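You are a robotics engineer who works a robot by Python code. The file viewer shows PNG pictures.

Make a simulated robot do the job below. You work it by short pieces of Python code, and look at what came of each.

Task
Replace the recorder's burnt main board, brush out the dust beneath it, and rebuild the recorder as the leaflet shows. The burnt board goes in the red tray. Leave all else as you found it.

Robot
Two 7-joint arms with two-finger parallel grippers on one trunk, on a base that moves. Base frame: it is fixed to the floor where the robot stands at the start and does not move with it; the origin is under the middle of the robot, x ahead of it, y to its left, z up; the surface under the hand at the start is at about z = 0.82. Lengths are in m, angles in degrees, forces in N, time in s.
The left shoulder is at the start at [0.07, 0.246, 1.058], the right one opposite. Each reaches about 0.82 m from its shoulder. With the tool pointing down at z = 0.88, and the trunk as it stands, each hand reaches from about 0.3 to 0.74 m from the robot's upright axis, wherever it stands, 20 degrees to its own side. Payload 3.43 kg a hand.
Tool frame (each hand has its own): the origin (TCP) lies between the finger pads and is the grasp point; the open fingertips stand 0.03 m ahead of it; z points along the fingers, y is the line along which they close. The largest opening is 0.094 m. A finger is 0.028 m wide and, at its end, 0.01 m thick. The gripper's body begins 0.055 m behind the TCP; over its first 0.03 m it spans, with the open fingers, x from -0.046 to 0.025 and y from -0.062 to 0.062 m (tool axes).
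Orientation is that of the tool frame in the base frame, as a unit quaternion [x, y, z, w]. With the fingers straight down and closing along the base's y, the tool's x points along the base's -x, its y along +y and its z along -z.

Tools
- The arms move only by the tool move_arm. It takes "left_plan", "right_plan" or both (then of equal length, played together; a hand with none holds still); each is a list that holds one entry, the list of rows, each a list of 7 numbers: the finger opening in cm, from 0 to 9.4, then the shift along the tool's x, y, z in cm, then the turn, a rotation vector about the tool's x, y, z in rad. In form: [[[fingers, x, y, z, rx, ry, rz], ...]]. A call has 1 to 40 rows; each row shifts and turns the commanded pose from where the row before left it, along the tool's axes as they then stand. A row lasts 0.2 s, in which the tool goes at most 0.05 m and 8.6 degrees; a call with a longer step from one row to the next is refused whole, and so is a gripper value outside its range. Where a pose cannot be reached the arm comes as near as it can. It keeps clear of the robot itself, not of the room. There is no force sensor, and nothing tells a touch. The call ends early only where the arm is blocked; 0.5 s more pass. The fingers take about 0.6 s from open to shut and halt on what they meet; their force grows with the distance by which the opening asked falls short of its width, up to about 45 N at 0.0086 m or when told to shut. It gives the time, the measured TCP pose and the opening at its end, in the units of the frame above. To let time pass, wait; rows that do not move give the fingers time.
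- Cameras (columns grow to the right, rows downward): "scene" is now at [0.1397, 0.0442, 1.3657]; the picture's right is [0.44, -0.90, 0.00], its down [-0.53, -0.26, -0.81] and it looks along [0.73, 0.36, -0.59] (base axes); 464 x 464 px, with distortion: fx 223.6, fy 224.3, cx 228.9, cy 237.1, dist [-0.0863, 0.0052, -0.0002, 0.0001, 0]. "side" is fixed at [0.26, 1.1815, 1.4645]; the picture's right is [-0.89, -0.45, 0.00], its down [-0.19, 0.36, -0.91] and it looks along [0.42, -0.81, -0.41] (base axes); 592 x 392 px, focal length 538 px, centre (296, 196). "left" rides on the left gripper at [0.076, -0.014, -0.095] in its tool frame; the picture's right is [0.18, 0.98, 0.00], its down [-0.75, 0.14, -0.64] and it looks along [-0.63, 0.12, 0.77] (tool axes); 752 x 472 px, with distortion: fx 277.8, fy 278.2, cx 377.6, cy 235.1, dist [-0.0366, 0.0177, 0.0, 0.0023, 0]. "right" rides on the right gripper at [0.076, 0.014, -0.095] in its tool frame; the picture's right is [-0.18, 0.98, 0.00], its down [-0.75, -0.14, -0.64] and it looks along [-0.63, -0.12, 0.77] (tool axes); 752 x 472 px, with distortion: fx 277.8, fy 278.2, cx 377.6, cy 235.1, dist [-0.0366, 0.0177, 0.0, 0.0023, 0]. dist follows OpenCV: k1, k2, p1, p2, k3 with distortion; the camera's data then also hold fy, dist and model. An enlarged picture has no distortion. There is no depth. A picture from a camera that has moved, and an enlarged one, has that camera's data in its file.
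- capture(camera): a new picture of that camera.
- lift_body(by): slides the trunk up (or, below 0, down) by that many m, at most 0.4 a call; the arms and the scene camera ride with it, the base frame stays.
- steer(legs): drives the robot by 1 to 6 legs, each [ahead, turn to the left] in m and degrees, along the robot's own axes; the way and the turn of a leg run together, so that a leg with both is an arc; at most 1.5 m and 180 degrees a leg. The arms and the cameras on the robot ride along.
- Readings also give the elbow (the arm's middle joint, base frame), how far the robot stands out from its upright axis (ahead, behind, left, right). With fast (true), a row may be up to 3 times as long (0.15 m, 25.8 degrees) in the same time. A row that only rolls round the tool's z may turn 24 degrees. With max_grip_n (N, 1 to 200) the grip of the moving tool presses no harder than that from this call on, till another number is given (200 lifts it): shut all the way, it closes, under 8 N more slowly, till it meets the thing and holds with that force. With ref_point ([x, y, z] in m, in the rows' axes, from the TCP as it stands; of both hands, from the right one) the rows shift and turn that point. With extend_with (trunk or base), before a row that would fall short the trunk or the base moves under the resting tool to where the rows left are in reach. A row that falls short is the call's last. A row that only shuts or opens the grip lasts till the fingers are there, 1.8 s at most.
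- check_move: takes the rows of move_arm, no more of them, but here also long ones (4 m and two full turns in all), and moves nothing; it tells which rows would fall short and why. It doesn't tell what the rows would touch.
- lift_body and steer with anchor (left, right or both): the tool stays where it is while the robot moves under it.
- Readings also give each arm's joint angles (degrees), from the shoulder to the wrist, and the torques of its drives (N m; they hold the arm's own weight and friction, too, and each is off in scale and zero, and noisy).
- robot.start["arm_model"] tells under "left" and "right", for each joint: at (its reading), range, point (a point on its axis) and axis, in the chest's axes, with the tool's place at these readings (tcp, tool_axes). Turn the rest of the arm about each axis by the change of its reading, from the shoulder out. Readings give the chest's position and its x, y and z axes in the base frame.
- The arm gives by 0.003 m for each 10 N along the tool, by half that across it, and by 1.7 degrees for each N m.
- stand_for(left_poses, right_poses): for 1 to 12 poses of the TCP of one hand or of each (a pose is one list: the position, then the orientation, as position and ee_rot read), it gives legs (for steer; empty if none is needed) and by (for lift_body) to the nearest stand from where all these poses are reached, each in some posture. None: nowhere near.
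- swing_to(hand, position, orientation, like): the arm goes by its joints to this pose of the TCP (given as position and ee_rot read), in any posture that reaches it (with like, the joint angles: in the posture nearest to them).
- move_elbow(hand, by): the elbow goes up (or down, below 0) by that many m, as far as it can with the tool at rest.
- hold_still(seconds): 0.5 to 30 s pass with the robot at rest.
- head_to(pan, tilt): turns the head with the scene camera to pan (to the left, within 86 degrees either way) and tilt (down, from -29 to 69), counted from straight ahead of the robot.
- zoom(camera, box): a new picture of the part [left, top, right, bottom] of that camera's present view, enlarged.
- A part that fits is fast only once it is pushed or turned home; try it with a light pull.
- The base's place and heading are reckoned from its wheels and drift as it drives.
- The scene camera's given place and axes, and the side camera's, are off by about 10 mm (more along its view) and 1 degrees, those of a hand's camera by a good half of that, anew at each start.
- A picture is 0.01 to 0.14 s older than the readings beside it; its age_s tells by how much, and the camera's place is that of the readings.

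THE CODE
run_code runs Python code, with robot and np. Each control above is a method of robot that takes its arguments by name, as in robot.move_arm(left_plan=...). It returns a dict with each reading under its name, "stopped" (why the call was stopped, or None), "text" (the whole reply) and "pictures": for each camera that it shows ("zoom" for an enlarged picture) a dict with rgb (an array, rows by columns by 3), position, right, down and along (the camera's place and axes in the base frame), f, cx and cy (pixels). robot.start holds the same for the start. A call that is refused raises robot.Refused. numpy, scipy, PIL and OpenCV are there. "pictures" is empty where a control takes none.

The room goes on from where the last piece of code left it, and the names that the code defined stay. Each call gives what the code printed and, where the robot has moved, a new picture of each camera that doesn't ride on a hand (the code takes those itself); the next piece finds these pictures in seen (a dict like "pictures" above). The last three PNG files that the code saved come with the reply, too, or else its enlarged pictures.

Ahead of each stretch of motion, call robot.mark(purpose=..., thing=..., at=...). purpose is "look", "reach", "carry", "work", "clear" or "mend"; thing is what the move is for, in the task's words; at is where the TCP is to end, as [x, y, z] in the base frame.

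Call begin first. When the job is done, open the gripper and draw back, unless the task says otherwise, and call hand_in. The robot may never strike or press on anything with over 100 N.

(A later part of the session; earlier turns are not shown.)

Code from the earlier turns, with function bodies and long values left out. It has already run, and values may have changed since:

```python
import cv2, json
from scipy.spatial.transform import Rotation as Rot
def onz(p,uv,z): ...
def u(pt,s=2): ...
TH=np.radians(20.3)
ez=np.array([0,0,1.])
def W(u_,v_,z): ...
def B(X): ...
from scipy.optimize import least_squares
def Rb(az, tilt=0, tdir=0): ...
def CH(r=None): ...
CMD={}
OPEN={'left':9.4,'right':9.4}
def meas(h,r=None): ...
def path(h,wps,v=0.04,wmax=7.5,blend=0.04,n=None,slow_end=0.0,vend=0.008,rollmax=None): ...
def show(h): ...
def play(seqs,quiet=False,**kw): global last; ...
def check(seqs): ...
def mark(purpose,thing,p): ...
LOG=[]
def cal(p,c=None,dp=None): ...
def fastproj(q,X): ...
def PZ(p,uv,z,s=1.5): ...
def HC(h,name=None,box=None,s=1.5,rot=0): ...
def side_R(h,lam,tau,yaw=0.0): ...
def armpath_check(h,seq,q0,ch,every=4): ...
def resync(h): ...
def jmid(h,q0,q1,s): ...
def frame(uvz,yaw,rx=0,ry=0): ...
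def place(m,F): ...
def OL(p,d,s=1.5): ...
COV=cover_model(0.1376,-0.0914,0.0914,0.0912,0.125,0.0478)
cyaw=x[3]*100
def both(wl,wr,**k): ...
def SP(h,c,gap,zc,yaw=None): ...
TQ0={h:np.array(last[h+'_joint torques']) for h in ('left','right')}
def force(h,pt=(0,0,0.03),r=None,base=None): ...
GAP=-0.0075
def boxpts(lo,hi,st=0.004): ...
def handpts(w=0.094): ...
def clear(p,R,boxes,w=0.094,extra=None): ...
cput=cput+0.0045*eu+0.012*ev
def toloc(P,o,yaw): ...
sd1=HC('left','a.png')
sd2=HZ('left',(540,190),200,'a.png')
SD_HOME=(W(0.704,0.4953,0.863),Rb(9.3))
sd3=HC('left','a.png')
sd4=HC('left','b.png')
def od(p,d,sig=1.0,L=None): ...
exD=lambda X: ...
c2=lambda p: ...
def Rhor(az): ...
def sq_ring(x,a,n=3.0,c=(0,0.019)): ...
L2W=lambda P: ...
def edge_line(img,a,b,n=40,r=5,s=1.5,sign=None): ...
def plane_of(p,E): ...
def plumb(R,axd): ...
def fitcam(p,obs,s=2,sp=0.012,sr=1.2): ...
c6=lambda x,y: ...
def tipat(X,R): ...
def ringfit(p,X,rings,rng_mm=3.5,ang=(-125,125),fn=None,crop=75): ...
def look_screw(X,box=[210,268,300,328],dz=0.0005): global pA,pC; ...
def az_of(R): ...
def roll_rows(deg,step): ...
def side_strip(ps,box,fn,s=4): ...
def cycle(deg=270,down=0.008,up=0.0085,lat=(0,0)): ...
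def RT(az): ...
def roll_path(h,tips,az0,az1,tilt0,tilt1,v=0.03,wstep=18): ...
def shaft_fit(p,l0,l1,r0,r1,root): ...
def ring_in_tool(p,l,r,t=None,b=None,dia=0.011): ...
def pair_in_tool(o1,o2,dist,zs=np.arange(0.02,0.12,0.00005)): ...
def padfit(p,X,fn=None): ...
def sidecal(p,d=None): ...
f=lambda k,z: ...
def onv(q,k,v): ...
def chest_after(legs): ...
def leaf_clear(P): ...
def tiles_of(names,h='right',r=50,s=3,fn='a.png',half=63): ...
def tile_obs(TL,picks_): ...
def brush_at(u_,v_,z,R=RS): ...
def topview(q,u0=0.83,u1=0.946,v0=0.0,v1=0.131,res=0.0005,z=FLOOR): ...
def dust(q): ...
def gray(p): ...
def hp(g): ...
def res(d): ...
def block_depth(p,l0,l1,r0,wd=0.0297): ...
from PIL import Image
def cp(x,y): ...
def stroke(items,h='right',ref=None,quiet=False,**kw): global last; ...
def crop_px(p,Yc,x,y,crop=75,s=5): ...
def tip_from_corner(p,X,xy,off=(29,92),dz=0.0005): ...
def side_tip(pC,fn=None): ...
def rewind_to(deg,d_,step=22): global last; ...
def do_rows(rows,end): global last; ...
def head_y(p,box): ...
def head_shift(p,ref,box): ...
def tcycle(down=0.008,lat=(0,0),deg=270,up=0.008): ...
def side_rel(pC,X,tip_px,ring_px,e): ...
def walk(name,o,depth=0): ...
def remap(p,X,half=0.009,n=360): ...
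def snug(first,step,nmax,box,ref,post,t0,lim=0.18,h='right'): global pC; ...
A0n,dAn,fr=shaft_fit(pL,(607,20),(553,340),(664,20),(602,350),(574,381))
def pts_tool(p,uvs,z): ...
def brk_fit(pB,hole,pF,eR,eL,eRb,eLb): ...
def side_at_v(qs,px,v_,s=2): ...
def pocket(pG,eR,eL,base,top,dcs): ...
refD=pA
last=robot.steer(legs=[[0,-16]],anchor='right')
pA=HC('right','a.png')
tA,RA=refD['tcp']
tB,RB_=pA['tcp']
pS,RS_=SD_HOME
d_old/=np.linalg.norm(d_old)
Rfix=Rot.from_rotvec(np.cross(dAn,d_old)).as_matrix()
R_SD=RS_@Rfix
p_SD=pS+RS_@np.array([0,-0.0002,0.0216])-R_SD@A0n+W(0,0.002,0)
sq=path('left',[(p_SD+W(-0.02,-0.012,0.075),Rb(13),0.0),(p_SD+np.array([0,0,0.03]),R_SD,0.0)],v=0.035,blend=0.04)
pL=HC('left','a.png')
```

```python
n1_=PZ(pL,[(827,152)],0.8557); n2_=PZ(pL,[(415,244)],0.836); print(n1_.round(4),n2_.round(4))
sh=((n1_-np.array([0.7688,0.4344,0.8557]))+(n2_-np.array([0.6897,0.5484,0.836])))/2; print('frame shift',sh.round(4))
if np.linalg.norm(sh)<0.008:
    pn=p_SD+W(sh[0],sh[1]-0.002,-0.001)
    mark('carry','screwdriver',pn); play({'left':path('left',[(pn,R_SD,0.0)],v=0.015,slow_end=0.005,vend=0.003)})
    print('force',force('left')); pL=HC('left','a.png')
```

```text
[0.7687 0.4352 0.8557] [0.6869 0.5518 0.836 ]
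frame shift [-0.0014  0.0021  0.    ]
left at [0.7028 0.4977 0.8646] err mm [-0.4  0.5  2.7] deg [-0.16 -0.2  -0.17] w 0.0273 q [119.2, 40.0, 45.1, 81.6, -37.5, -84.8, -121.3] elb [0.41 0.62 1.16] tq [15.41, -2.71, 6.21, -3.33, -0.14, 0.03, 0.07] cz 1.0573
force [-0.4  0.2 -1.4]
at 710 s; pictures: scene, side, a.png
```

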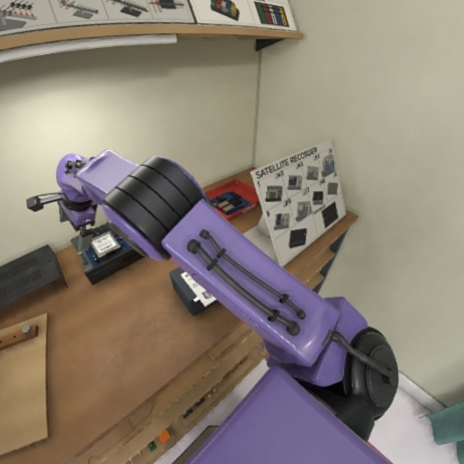

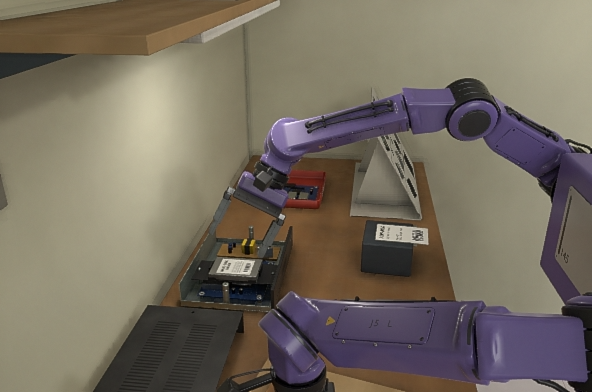

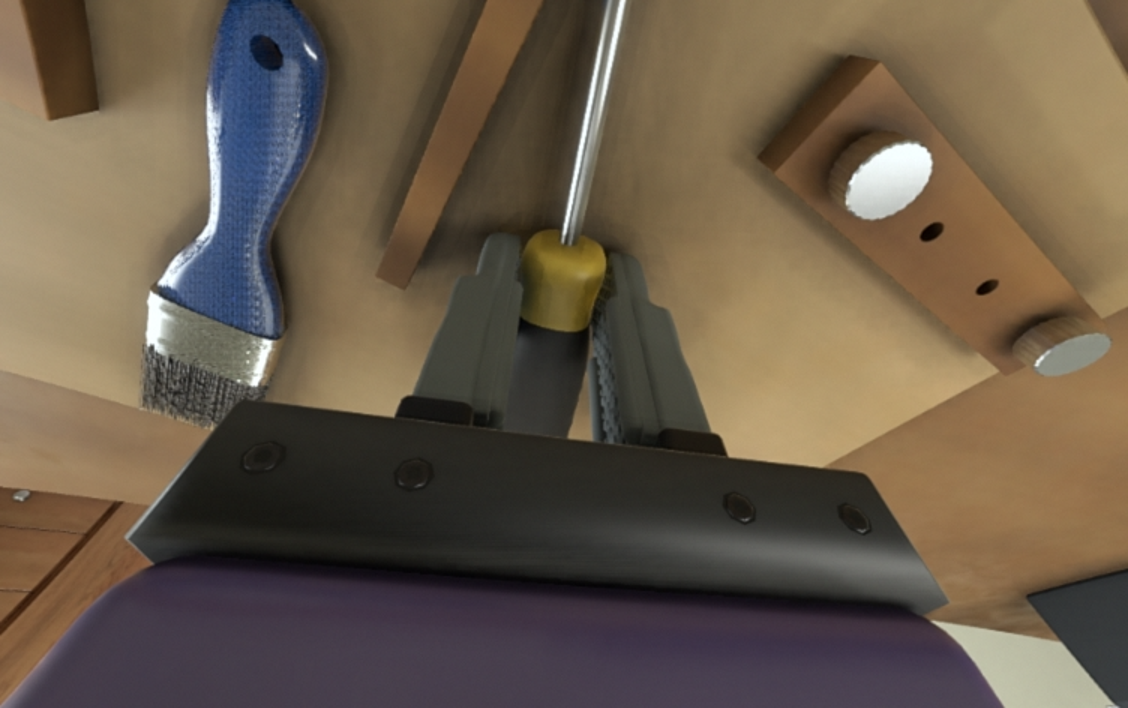

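```python
p,R=CMD['left']; mark('clear','screwdriver',p); play({'left':[(p+np.array([0,0,0.001]),R,4.8)]})
pL=HC('left','c.png')
def sheet(ps,fn,cols=2,s=1.0):
    ims=[cv2.resize(p['rgb'],(752,472)) for p in ps]
    while len(ims)%cols: ims.append(np.zeros_like(ims[0]))
    Image.fromarray(np.vstack([np.hstack(ims[i:i+cols]) for i in range(0,len(ims),cols)])).save(fn)
names=[n for n in ('hl','hr','l1','l2','l3','r1','r2','r3','za','zb2','zb3','zs1','cov_r','cov_rf') if isinstance(globals()[n],dict) and 'rgb' in globals()[n]]
print(names)
sheet([globals()[n] for n in names[:6]],'a.png'); sheet([globals()[n] for n in names[6:12]],'b.png')
print([(i,l['hand'],B(l['tcp'][0]).round(3).tolist(),round(l['f'])) for i,l in enumerate(LOG)])
```

```text
left at [0.7029 0.4979 0.8644] err mm [-0.3  0.7  1.5] deg [-0.16 -0.2  -0.17] w 0.0481 q [119.1, 39.9, 45.1, 81.5, -37.5, -84.8, -121.3] elb [0.41 0.62 1.15] tq [15.09, -2.82, 6.76, -3.09, 0.04, 0.03, 0.05] cz 1.0573
['hl', 'hr', 'l2', 'l3', 'r1', 'r2', 'r3', 'za', 'zb2', 'zb3', 'zs1', 'cov_r', 'cov_rf']
[(0, 'right', [0.7, 0.441, 0.999], 278), (1, 'right', [0.7, 0.441, 0.999], 1136), (2, 'right', [0.7, 0.441, 0.999], 496), (3, 'right', [0.7, 0.441, 0.999], 611), (4, 'right', [0.7, 0.441, 0.999], 1625), (5, 'right', [0.7, 0.441, 0.999], 1036), (6, 'right', [0.866, 0.176, 0.974], 278), (7, 'right', [0.866, 0.176, 0.974], 1089), (8, 'right', [0.866, 0.176, 0.974], 1594), (9, 'right', [0.866, 0.176, 0.974], 1256), (10, 'right', [0.883, 0.16, 0.958], 278), (11, 'right', [0.883, 0.16, 0.958], 278), (12, 'right', [0.883, 0.16, 0.958], 1089), (13, 'right', [0.883, 0.16, 0.958], 937), (14, 'right', [0.883, 0.16, 0.958], 1022), (15, 'right', [0.883, 0.16, 0.958], 1620), (16, 'right', [0.889, 0.153, 0.91], 278), (17, 'right', [0.889, 0.153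, 0.91], 1091), (18, 'right', [0.887, 0.153, 0.91], 278), (19, 'right', [0.887, 0.153, 0.91], 1091), (20, 'right', [0.889, 0.154, 0.91], 278), (21, 'right', [0.889, 0.154, 0.91], 1091), (22, 'right', [0.889, 0.154, 0.91], 278), (23, 'right', [0.889, 0.154, 0.91], 278), (24, 'right', [0.889, 0.154, 0.91], 1597), (25, 'right', [0.889, 0.154, 0.91], 1631), (26, 'right', [0.889, 0.154, 0.91], 1643), (27, 'right', [0.889, 0.154, 0.91], 1643), (28, 'right', [0.889, 0.154, 0.91], 1620), (29, 'right', [0.889, 0.154, 0.91], 1618), (30, 'right', [0.889, 0.154, 0.91], 1597), (31, 'right', [0.888, 0.155, 0.911], 278), (32, 'right', [0.888, 0.155, 0.911], 1092), (33, 'right', [0.888, 0.155, 0.911], 278), (34, 'right', [0.888, 0.155, 0.911], 1640), (35, 'right', [0.888, 0.155, 0.911], 1638), (36, 'right', [0.888, 0.155, 0.911], 1630), (37, 'right', [0.888, 0.155, 0.911], 1594), (38, 'right', [0.888, 0.155, 0.911], 1613), (39, 'right', [0.888, 0.155, 0.911], 1611), (40, 'right', [0.888, 0.155, 0.911], 1641), (41, 'right', [0.89, 0.155, 0.913], 278), (42, 'right', [0.89, 0.155, 0.913], 1091), (43, 'right', [0.89, 0.154, 0.913], 278), (44, 'right', [0.89, 0.154, 0.913], 1091), (45, 'right', [0.89, 0.154, 0.913], 278), (46, 'right', [0.89, 0.154, 0.913], 1092), (47, 'right', [0.891, 0.154, 0.914], 278), (48, 'right', [0.891, 0.154, 0.914], 1092), (49, 'right', [0.891, 0.155, 0.915], 278), (50, 'right', [0.891, 0.155, 0.915], 1092), (51, 'right', [0.891, 0.155, 0.915], 278), (52, 'right', [0.891, 0.155, 0.915], 1645), (53, 'right', [0.891, 0.155, 0.915], 1645), (54, 'right', [0.891, 0.155, 0.915], 1635), (55, 'right', [0.891, 0.155, 0.915], 1602), (56, 'right', [0.891, 0.156, 0.916], 278), (57, 'right', [0.891, 0.156, 0.916], 1092), (58, 'right', [0.891, 0.156, 0.916], 278), (59, 'right',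 [0.891, 0.156, 0.916], 1644), (60, 'right', [0.891, 0.156, 0.916], 1645), (61, 'right', [0.891, 0.156, 0.916], 1633), (62, 'right', [0.891, 0.156, 0.916], 1602), (63, 'right', [0.893, 0.153, 0.92], 278), (64, 'right', [0.893, 0.153, 0.92], 1090), (65, 'right', [0.741, 0.347, 0.906], 278), (66, 'right', [0.741, 0.347, 0.906], 278), (67, 'right', [0.741, 0.347, 0.906], 1087), (68, 'right', [0.741, 0.347, 0.906], 278), (69, 'right', [0.741, 0.347, 0.906], 1640), (70, 'right', [0.741, 0.347, 0.906], 1643), (71, 'right', [0.741, 0.347, 0.906], 1637), (72, 'right', [0.741, 0.347, 0.906], 1626), (73, 'right', [0.741, 0.347, 0.906], 1650)]
at 710 s; pictures: scene, side, c.png, a.png, b.png
```

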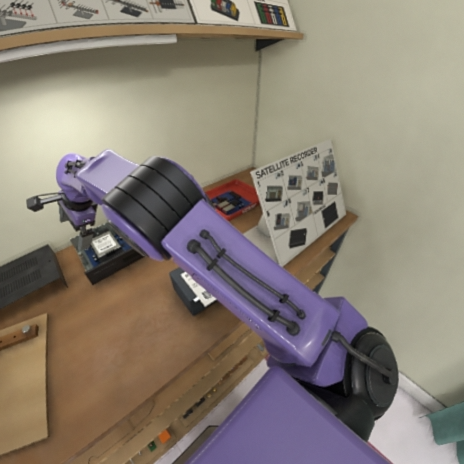

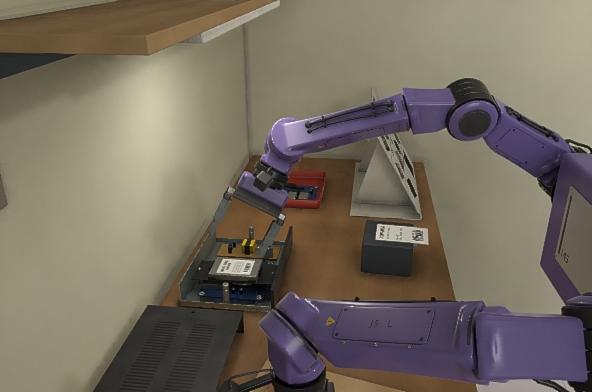

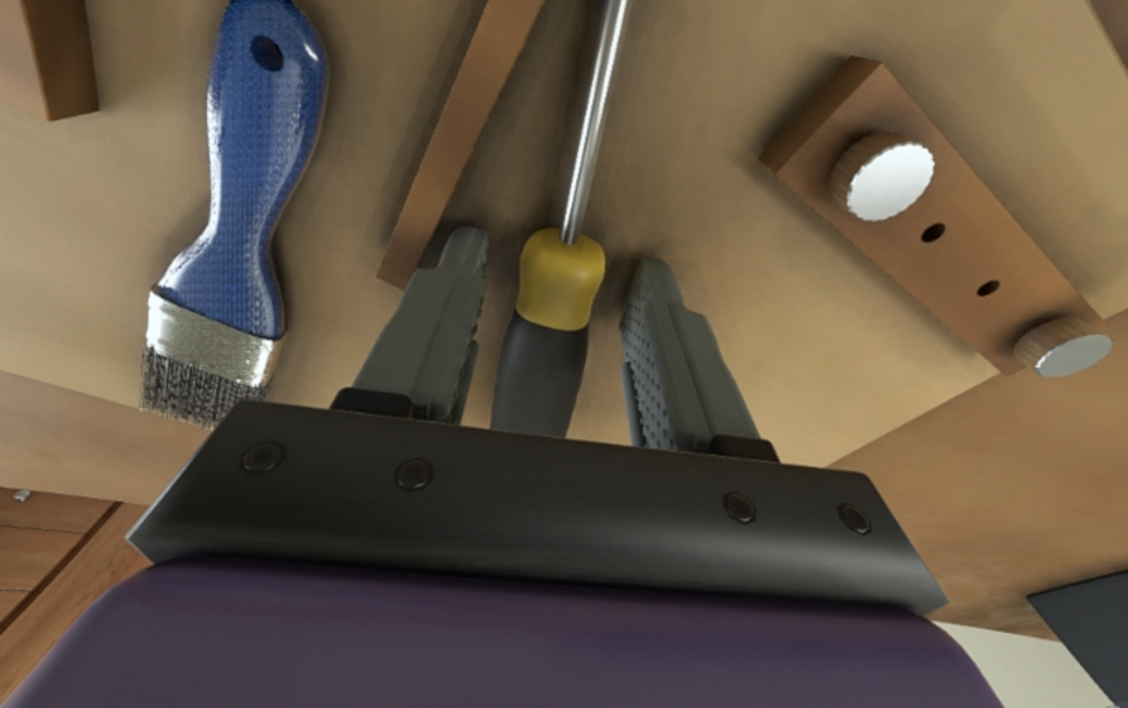

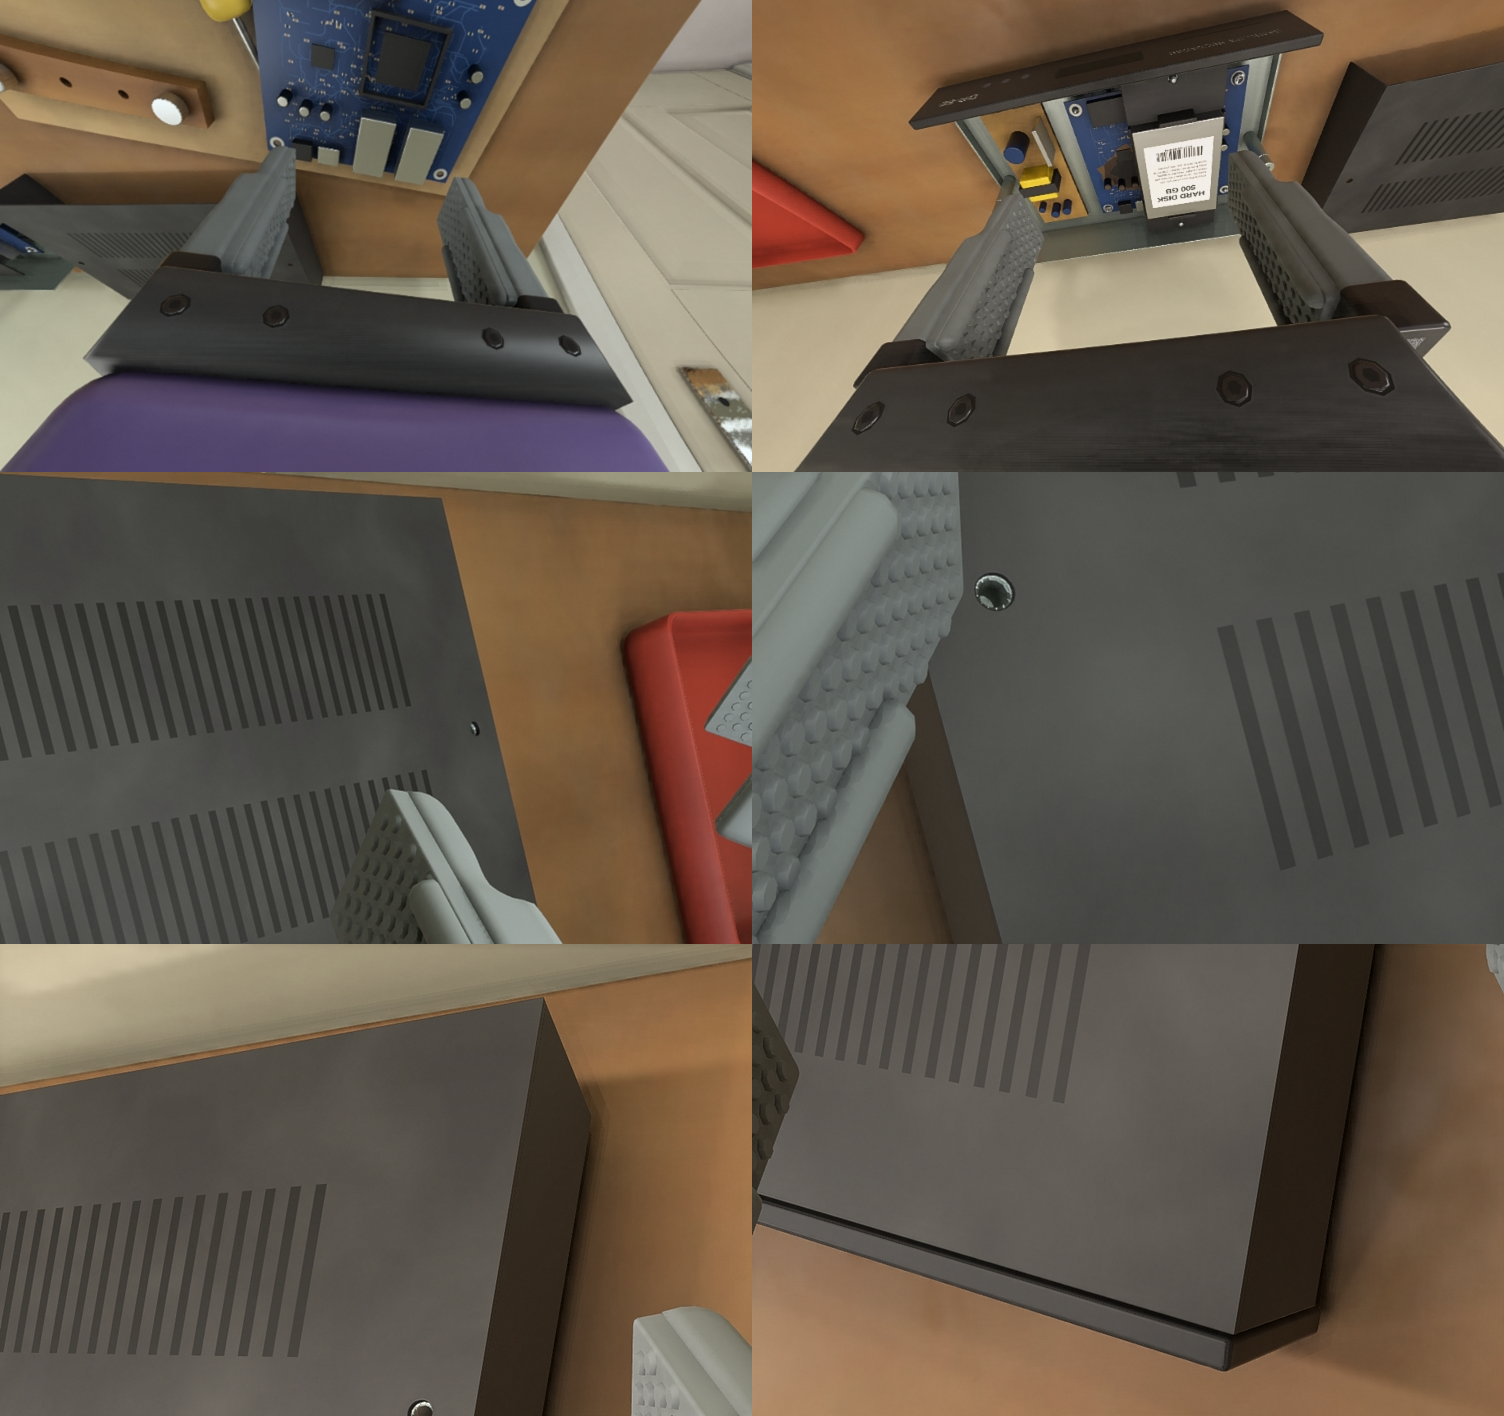

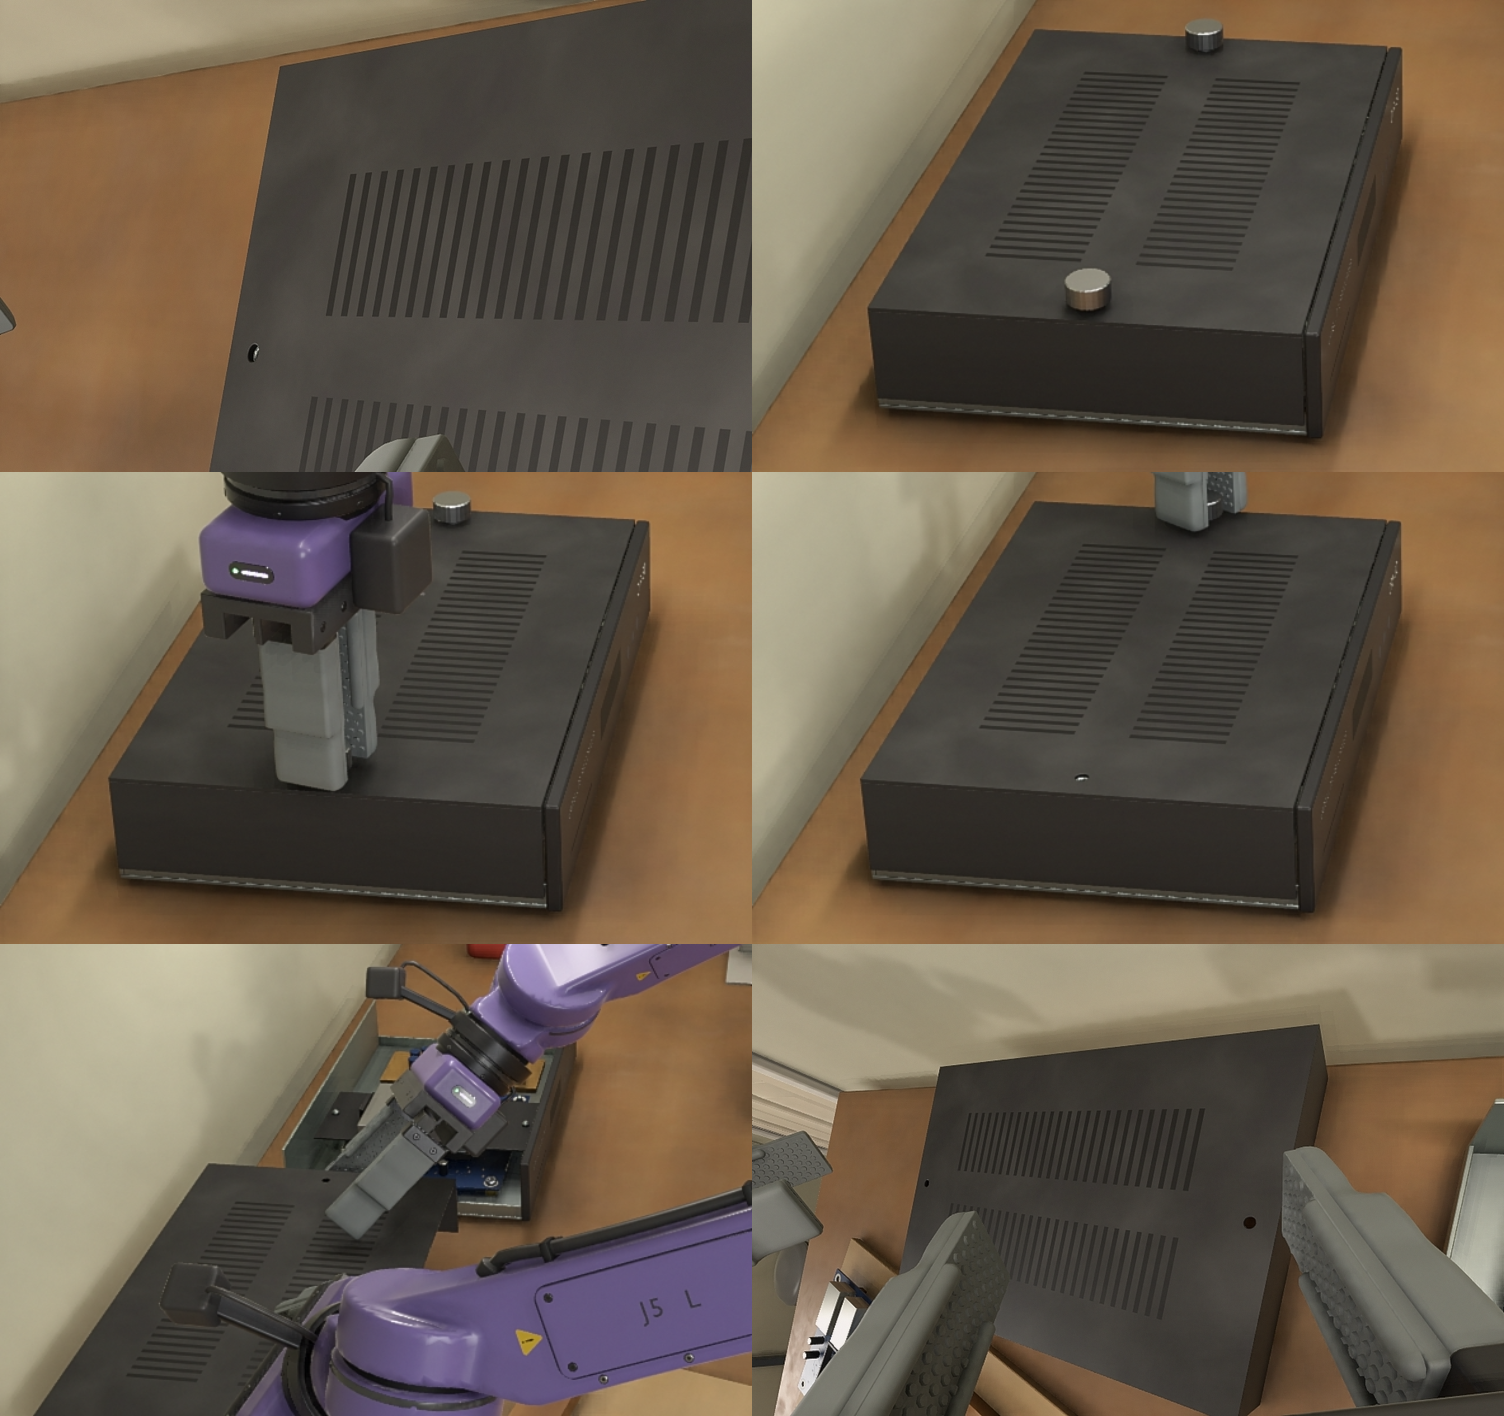

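```python
resync('left'); resync('right')
cE=cput+W(-0.0012,0.002,0)
def split(R):
    """R = lean * Rb(az)"""
    z=R[:,2]; ax_=np.cross(-ez,z); s=np.linalg.norm(ax_); rv=ax_/max(s,1e-9)*np.arctan2(s,-z[2])
    return az_of(Rot.from_rotvec(rv).as_matrix().T@R),rv
def seq_roll(h,pts,az1,R1,w1,n,lean_from=0.45,roll_from=0.08,w_from=0.15):
    p,R=CMD[h]; az0,rv0=split(R); _,rv1=split(R1); w0=OPEN[h]
    ps=path(h,[(x,R,None) for x in pts],v=0.03,blend=0.04,n=n); out=[]
    def ramp(k,a):
        x=np.clip((k-a)/(1-a),0,1); e=0.18
        y=np.where(x<e,x*x/(2*e),np.where(x>1-e,1-e-(1-x)**2/(2*e),x-e/2)); return float(y/(1-e))
    for i,(pp,_,_) in enumerate(ps):
        k=(i+1)/n; kl=ramp(k,lean_from)
        out.append((pp,Rot.from_rotvec(rv0+(rv1-rv0)*kl).as_matrix()@Rb(az0+(az1-az0)*ramp(k,roll_from)),w0+(w1-w0)*ramp(k,w_from)))
    return out
pLg,RLg=SP('left',cE,0.012,0.915); pRg,RRg=SP('right',cE,0.012,0.915)
azL,_=split(RLg); azR,_=split(RRg); print(azL,azR,split(CMD['right'][1])[0],split(CMD['left'][1])[0],B(pLg),B(pRg))
N=26
sl_=seq_roll('left',[CMD['left'][0]+np.array([0,0,0.085]),W(0.80,0.50,0.965),pLg],azL,RLg,9.4,N,lean_from=0.4,roll_from=0.1)
sr_=seq_roll('right',[pRg+W(-0.005,-0.03,0.03),pRg],azR,RRg,9.4,N,lean_from=0.3,roll_from=0.3)
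for a,b in zip(sl_,sr_): print(B(a[0]).round(3),round(split(a[1])[0]),B(b[0]).round(3),round(split(b[1])[0]))
print(check({'left':sl_,'right':sr_}))
ch0=CH(); armpath_check('left',sl_,last['left_joint angles'],ch0,3); armpath_check('right',sr_,last['right_joint angles'],ch0,5);
```

```text
346.76802133719843 12.100959950226956 98.35094022158525 8.003355200433479 [0.898  0.4747 0.95  ] [0.8956 0.227  0.95  ]
[0.703 0.498 0.867] 8 [0.857 0.116 0.983] 98
[0.703 0.498 0.871] 8 [0.857 0.117 0.983] 98
[0.703 0.498 0.878] 8 [0.858 0.12  0.983] 98
[0.703 0.498 0.888] 12 [0.859 0.123 0.983] 98
[0.703 0.498 0.899] 20 [0.861 0.126 0.983] 98
[0.703 0.498 0.913] 32 [0.863 0.131 0.983] 98
[0.705 0.498 0.925] 49 [0.865 0.136 0.983] 98
[0.709 0.498 0.935] 66 [0.867 0.141 0.982] 98
[0.715 0.498 0.943] 84 [0.87  0.148 0.982] 97
[0.724 0.499 0.949] 101 [0.873 0.155 0.982] 94
[0.734 0.499 0.954] 119 [0.876 0.162 0.981] 89
[0.747 0.499 0.956] 137 [0.879 0.169 0.981] 84
[0.76  0.499 0.959] 154 [0.882 0.176 0.981] 78
[0.773 0.499 0.96 ] 172 [0.884 0.183 0.98 ] 72
[0.787 0.499 0.962] 190 [0.887 0.189 0.979] 66
[0.8   0.497 0.962] 207 [0.889 0.195 0.977] 60
[0.813 0.496 0.962] 225 [0.891 0.201 0.973] 55
[0.826 0.493 0.961] 243 [0.892 0.207 0.97 ] 49
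[0.839 0.49  0.959] 260 [0.893 0.211 0.966] 43
[0.852 0.487 0.957] 278 [0.894 0.215 0.962] 37
[0.864 0.483 0.955] 296 [0.894 0.218 0.959] 32
[0.876 0.48  0.953] 313 [0.895 0.221 0.956] 26
[0.885 0.478 0.952] 328 [0.895 0.223 0.954] 20
[0.892 0.476 0.951] 338 [0.895 0.225 0.952] 16
[0.896 0.475 0.95 ] 345 [0.895 0.226 0.951] 13
[0.898 0.475 0.95 ] 347 [0.896 0.227 0.95 ] 12
every row is in reach
0 [0.703 0.498 0.867] [ 119.   40.   45.   81.  -37.  -85. -121.] 0.0 [0.41 0.62 1.15]
3 [0.703 0.498 0.888] [ 122.   40.   45.   81.  -35.  -87. -117.] 0.0001 [0.4  0.62 1.16]
6 [0.705 0.498 0.925] [129.  35.  37.  80. -26. -88. -84.] 0.0 [0.4 0.6 1.2]
9 [0.724 0.499 0.949] [133.  26.  27.  72. -12. -87. -39.] 0.0 [0.41 0.56 1.22]
12 [0.76  0.499 0.959] [131.  18.  18.  62.   2. -83.   3.] 0.0 [0.42 0.53 1.22]
15 [0.8   0.497 0.962] [130.  15.  11.  58.  14. -73.  42.] 0.0 [0.43 0.52 1.21]
18 [0.839 0.49  0.959] [126.  14.   7.  53.  28. -64.  81.] 0.0 [0.44 0.52 1.2 ]
21 [0.876 0.48  0.953] [120.  14.   6.  48.  43. -57. 120.] 0.0 [0.46 0.52 1.17]
24 [0.896 0.475 0.95 ] [116.  16.   9.  46.  52. -52. 140.] 0.0 [0.46 0.52 1.15]
25 [0.898 0.475 0.95 ] [116.  16.   9.  46.  53. -51. 141.] 0.0001 [0.46 0.52 1.15]
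0 [0.857 0.116 0.983] [129. -16. -10.  56.  57. -57.  88.] 0.0 [0.45 0.03 1.21]
5 [0.863 0.131 0.983] [126. -17. -11.  51.  56. -59.  92.] 0.0 [0.45 0.04 1.2 ]
10 [0.876 0.162 0.981] [121. -19. -12.  43.  57. -59. 105.] 0.0 [0.46 0.04 1.17]
15 [0.889 0.195 0.977] [118. -21. -13.  40.  62. -52. 129.] 0.0 [0.46 0.05 1.16]
20 [0.894 0.218 0.959] [117. -22. -10.  44.  67. -41. 147.] 0.0 [0.46 0.06 1.15]
25 [0.896 0.227 0.95 ] [117. -21.  -7.  47.  73. -34. 155.] 0.0 [0.46 0.06 1.16]
at 710 s; pictures: scene, side
```

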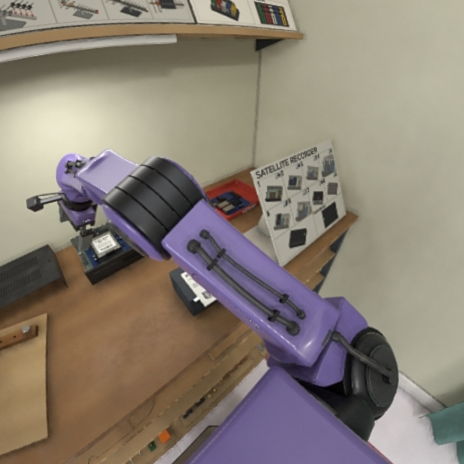

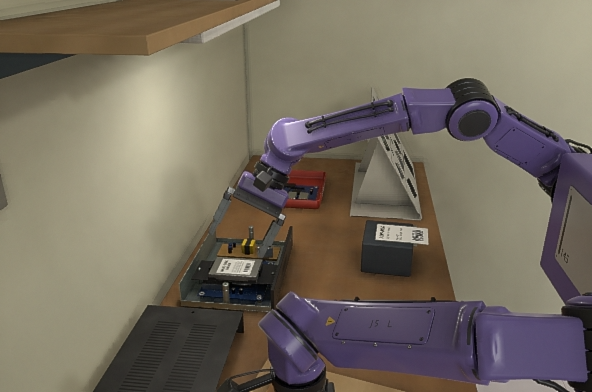

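```python
mark('reach','cover',SP('left',cE,0.0,0.8495)[0]); play({'left':sl_,'right':sr_},fast=True)
cl=HC('left','a.png'); cr=HC('right','b.png')
Fc0=np.array([cE[0],cE[1],0.8692])
def covpts(c,yaw,roll=0,pitch=0):
    Rm=Rot.from_euler('z',np.degrees(TH)+yaw,degrees=True).as_matrix()@Rot.from_euler('xy',[roll,pitch],degrees=True).as_matrix()
    return {k:c+Rm@v for k,v in COV.items()}
CP=covpts(Fc0,cyaw)
for nm,p_ in (('L',cl),('R',cr)): print(nm,{k:(fastproj(cal(p_),v)[0]*1.5).round().tolist() for k,v in CP.items()})
```

```text
left at [0.8972 0.4746 0.9473] err mm [-0.9 -0.1 -2.7] deg [-0.14  0.09  0.13] w 0.0923 q [115.1, 16.3, 9.7, 45.3, 52.3, -51.5, 141.5] elb [0.46 0.52 1.15] tq [18.34, -1.24, 2.2, -6.7, 0.66, 0.37, -0.04] cz 1.0572
right at [0.8965 0.2258 0.9507] err mm [ 0.9 -1.2  0.7] deg [-0.08  0.07 -0.1 ] w 0.0933 q [117.4, -16.9, 2.7, 47.3, 57.8, -30.0, 158.3] elb [0.47 0.04 1.16] tq [19.2, 3.68, 0.84, -8.05, 0.04, 0.51, 0.12] cz 1.0572
L {'cFL': [474.0, 491.0], 'cBL': [384.0, 79.0], 'cFLb': [448.0, 472.0], 'cBLb': [375.0, 138.0], 'hL': [456.0, 282.0], 'vFL_f': [548.0, 383.0], 'vFL_b': [529.0, 299.0], 'vBL_f': [519.0, 250.0], 'vBL_b': [501.0, 165.0], 'cFR': [818.0, 361.0], 'cBR': [770.0, 126.0], 'cFRb': [763.0, 365.0], 'cBRb': [719.0, 157.0], 'hR': [785.0, 245.0], 'vFR_f': [772.0, 323.0], 'vFR_b': [760.0, 265.0], 'vBR_f': [753.0, 231.0], 'vBR_b': [741.0, 173.0]}
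R {'cFL': [305.0, 377.0], 'cBL': [355.0, 136.0], 'cFLb': [363.0, 380.0], 'cBLb': [407.0, 167.0], 'hL': [339.0, 258.0], 'vFL_f': [351.0, 339.0], 'vFL_b': [363.0, 278.0], 'vBL_f': [370.0, 244.0], 'vBL_b': [383.0, 184.0], 'cFR': [662.0, 520.0], 'cBR': [753.0, 82.0], 'cFRb': [688.0, 496.0], 'cBRb': [762.0, 144.0], 'hR': [678.0, 297.0], 'vFR_f': [582.0, 404.0], 'vFR_b': [601.0, 314.0], 'vBR_f': [611.0, 263.0], 'vBR_b': [630.0, 174.0]}
at 716 s; pictures: scene, side, a.png, b.png
```

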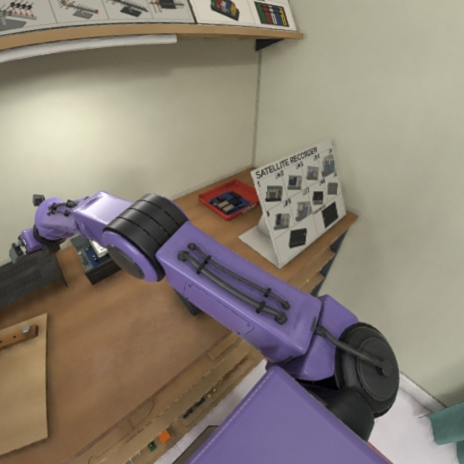

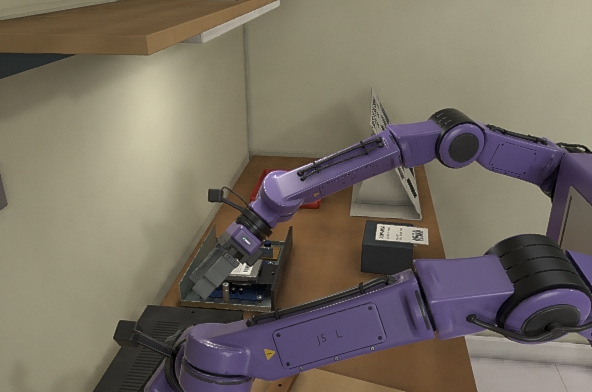

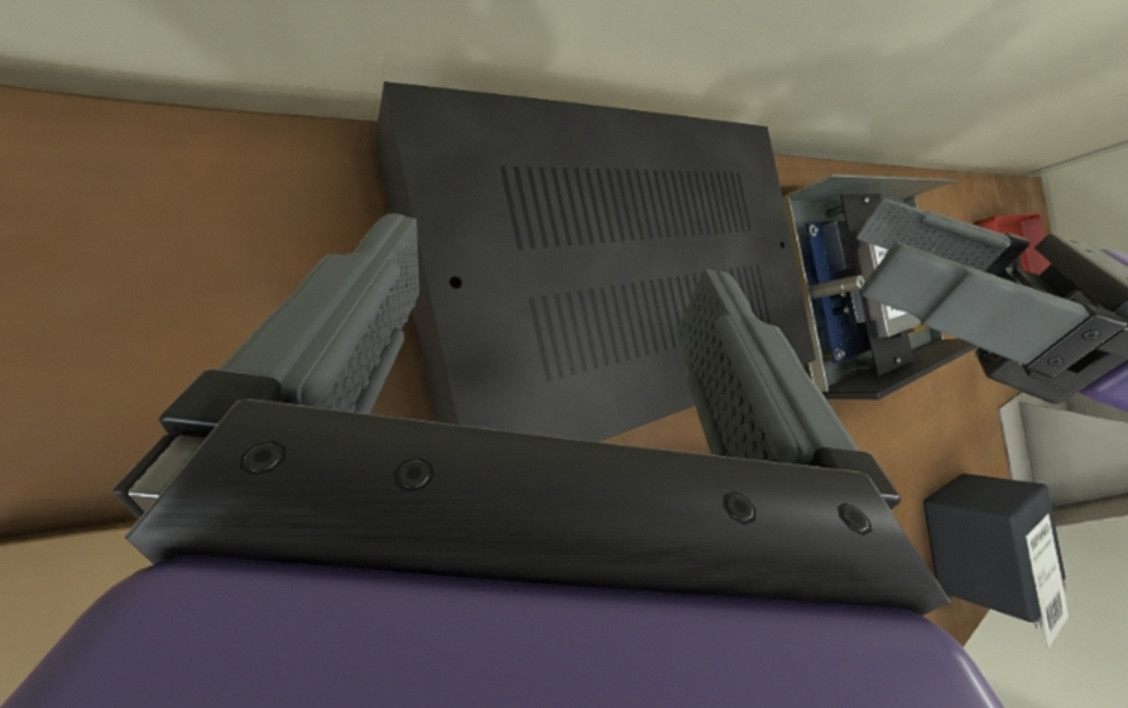

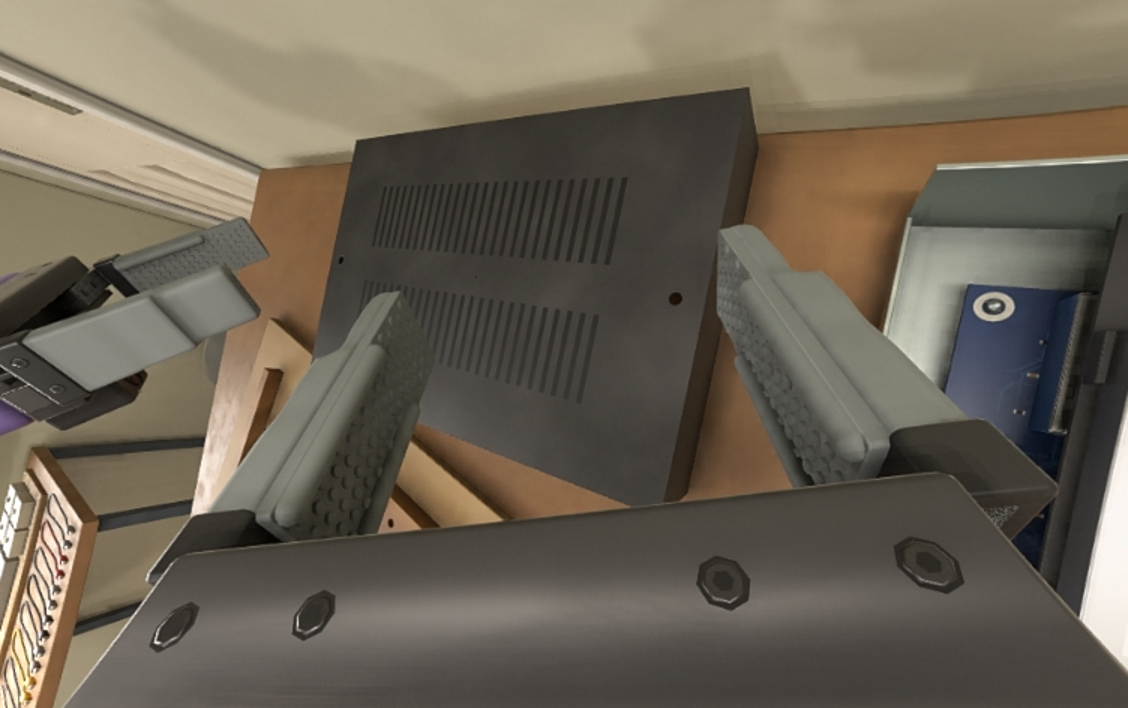

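```python
def covfit(obsl,c0,yaw0,free=(1,1,1,1,0,0),sig=0.7,quiet=False):
    fr=np.array(free,bool); x0=np.array([0,0,0,yaw0,0,0.])
    def full(x): y=x0.copy(); y[fr]=x; return y
    def res(x):
        y=full(x); CP=covpts(c0+y[:3]/1000,*y[3:])
        return np.concatenate([(fastproj(cal(p),CP[n])[0]-uv)/sig for p,n,uv in obsl])
    s=least_squares(res,x0[fr]); y=full(s.x); sd=np.sqrt(np.diag(np.linalg.inv(s.jac.T@s.jac)))
    if not quiet: print('centre',B(c0+y[:3]/1000).round(4),'yaw,roll,pitch',y[3:].round(2),'sd',sd.round(2),'res',np.abs(s.fun*sig).max().round(1))
    return c0+y[:3]/1000,y[3:]
def obs(p,d): return [(p,n,np.array(u(uv,1.5))) for n,uv in d.items()]
oL=obs(cl,{'cBL':(384,82),'hL':(455,282),'vFL_f':(548,381),'vFL_b':(529,298),'vBL_f':(519,249),'vBL_b':(500,166),'cBR':(767,127),'hR':(782,244),'vBR_f':(750,230),'vBR_b':(739,173)})
oR=obs(cr,{'cBR':(749,87),'hR':(676,298),'vFR_f':(581,404),'vFR_b':(600,315),'vBR_f':(610,264),'vBR_b':(628,177),'cBL':(356,140),'hL':(341,260),'vBL_f':(372,246),'vBL_b':(385,186)})
cL_,aL=covfit(oL,Fc0,cyaw); cR_,aR=covfit(oR,Fc0,cyaw)
print('tcp L',B(cl['tcp'][0]).round(4),B(meas('left')[0]).round(4),'R',B(cr['tcp'][0]).round(4),B(meas('right')[0]).round(4))
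print('back-left pin',PZ(cr,[(993,306)],0.8365).round(4),'post by left cam',PZ(cl,[(858,284)],0.877).round(4))
bx={'post':((0.8825,0.1305,0.82),(0.8955,0.145,0.877)),'disk':((0.835,0.028,0.82),(0.94,0.102,0.872)),'lip':((0.79,0.14,0.82),(0.985,0.152,0.84)),'front':((0.788,-0.12,0.82),(0.799,0.153,0.879)),'back':((0.98,-0.12,0.82),(0.984,0.152,0.879))}
for g_ in (0.012,0.008,0.0): print(g_,clear(*SP('right',cR_,g_,0.8495),bx))
```

```text
centre [0.933  0.3496 0.8666] yaw,roll,pitch [-0.41  0.    0.  ] sd [0.29 0.24 0.43 0.1 ] res 1.0
centre [0.9314 0.3521 0.8669] yaw,roll,pitch [-0.39  0.    0.  ] sd [0.19 0.3  0.4  0.1 ] res 0.5
tcp L [0.8989 0.474  0.9473] [0.8972 0.4746 0.9473] R [0.8956 0.2285 0.9496] [0.8965 0.2258 0.9507]
back-left pin [0.946  0.1191 0.8365] post by left cam [0.8898 0.149  0.877 ]
0.012 {'post': 0.0012, 'disk': 0.039, 'lip': 0.0228, 'front': 0.0266, 'back': 0.0529}
0.008 {'post': 0.0038, 'disk': 0.0429, 'lip': 0.0259, 'front': 0.0282, 'back': 0.0548}
0.0 {'post': 0.0105, 'disk': 0.0491, 'lip': 0.0321, 'front': 0.0296, 'back': 0.0592}
at 716 s; pictures: none, as the robot has not moved
```

```python
CC={'left':cL_-cl['tcp'][0]+CMD['left'][0],'right':cR_-cr['tcp'][0]+CMD['right'][0]}; print({k:B(v).round(4) for k,v in CC.items()})
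YAW=-0.4
def wp(h,gap,dz,d=(0,0),yaw=None):
    c=CC[h]+W(d[0],d[1],0); p,R=SP(h,c,gap,c[2]-0.0195+dz,YAW if yaw is None else yaw); return (p,R,9.4)
S_=both([wp('left',0.006,0.025),wp('left',0.003,0.0)],[wp('right',0.006,0.025),wp('right',0.003,0.0)],v=0.018,blend=0.01)
print(check(S_),[clear(s[0],s[1],bx)['post'] for s in S_['right']])
mark('reach','cover',S_['left'][-1][0]); play(S_)
for h in ('left','right'): TQ0[h]=np.array(last[h+'_joint torques'])
cl=HC('left','a.png'); cr=HC('right','b.png')
```

```text
{'left': array([0.9321, 0.3504, 0.8694]), 'right': array([0.9314, 0.3506, 0.8673])}
every row is in reach [0.0433, 0.0325, 0.0207, 0.0081, 0.0057]
left at [0.8996 0.4652 0.8829] err mm [ 1.6 -0.3 -2. ] deg [-0.1   0.05 -0.14] w 0.0923 q [108.1, 16.5, 12.7, 44.6, 53.5, -46.4, 134.0] elb [0.47 0.52 1.12] tq [18.54, -0.71, 2.52, -7.0, 0.53, 0.31, -0.04] cz 1.0572
right at [0.896  0.2375 0.8823] err mm [ 0.5  1.5 -0.5] deg [-0.01 -0.   -0.1 ] w 0.0933 q [108.7, -16.8, 4.6, 43.8, 57.5, -24.0, 151.5] elb [0.48 0.04 1.12] tq [19.54, 2.38, 0.69, -8.43, -0.07, 0.59, 0.19] cz 1.0572
at 717 s; pictures: scene, side, a.png, b.png
```

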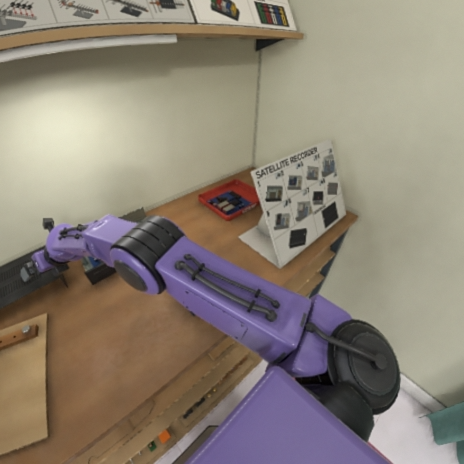

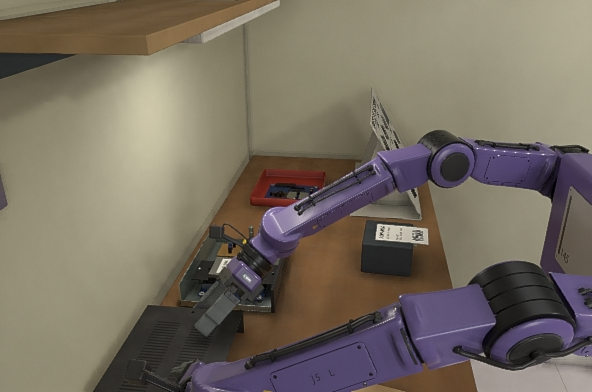

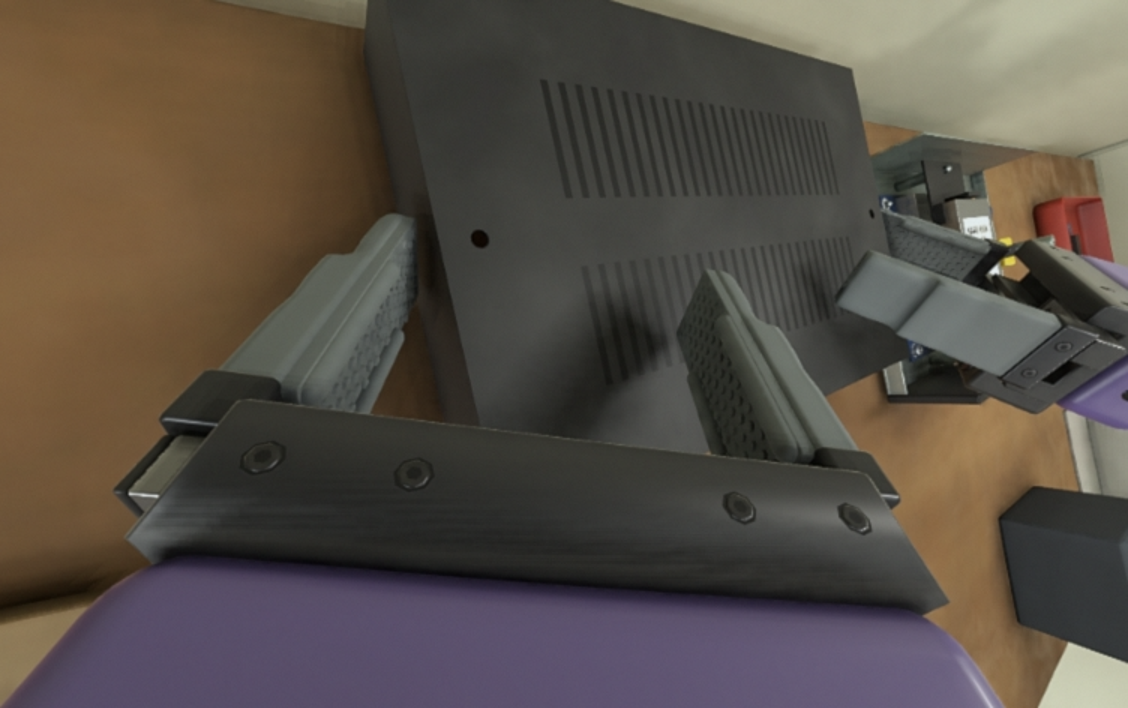

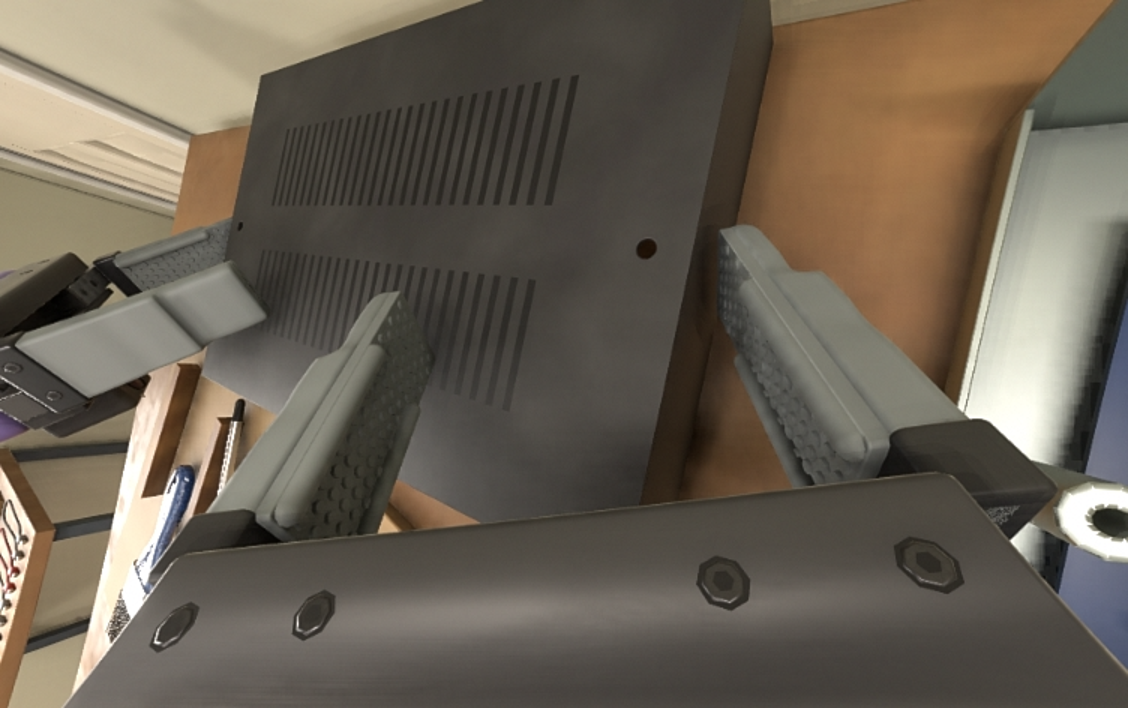

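```python
S_=both([wp('left',GAP,0.0)],[wp('right',GAP,0.0)],v=0.005)
mark('reach','cover',S_['left'][-1][0]); play(S_)
print('force L',force('left',(0,-0.047,0.03)),'R',force('right',(0,0.047,0.03)))
cl=HC('left','a.png'); cr=HC('right','b.png')
```

```text
left at [0.8999 0.4624 0.8833] err mm [ 2.   7.4 -1.6] deg [ 1.09 -0.04  1.22] w 0.0935 q [109.8, 15.6, 11.8, 47.5, 52.9, -42.7, 133.1] elb [0.47 0.52 1.13] tq [18.88, -9.45, 7.49, -4.35, 1.59, -1.56, 0.06] cz 1.0571
right at [0.8958 0.241  0.8827] err mm [ 0.2 -5.5 -0.1] deg [-1.    0.05 -1.22] w 0.0938 q [108.3, -18.7, 1.8, 42.7, 56.7, -24.0, 155.5] elb [0.48 0.05 1.12] tq [20.76, -6.59, 6.47, -10.41, 0.86, -0.46, 0.22] cz 1.0571
force L [ -1.2 -13.4   0.6] R [-1.4 13.7  1.7]
at 719 s; pictures: scene, side, a.png, b.png
```

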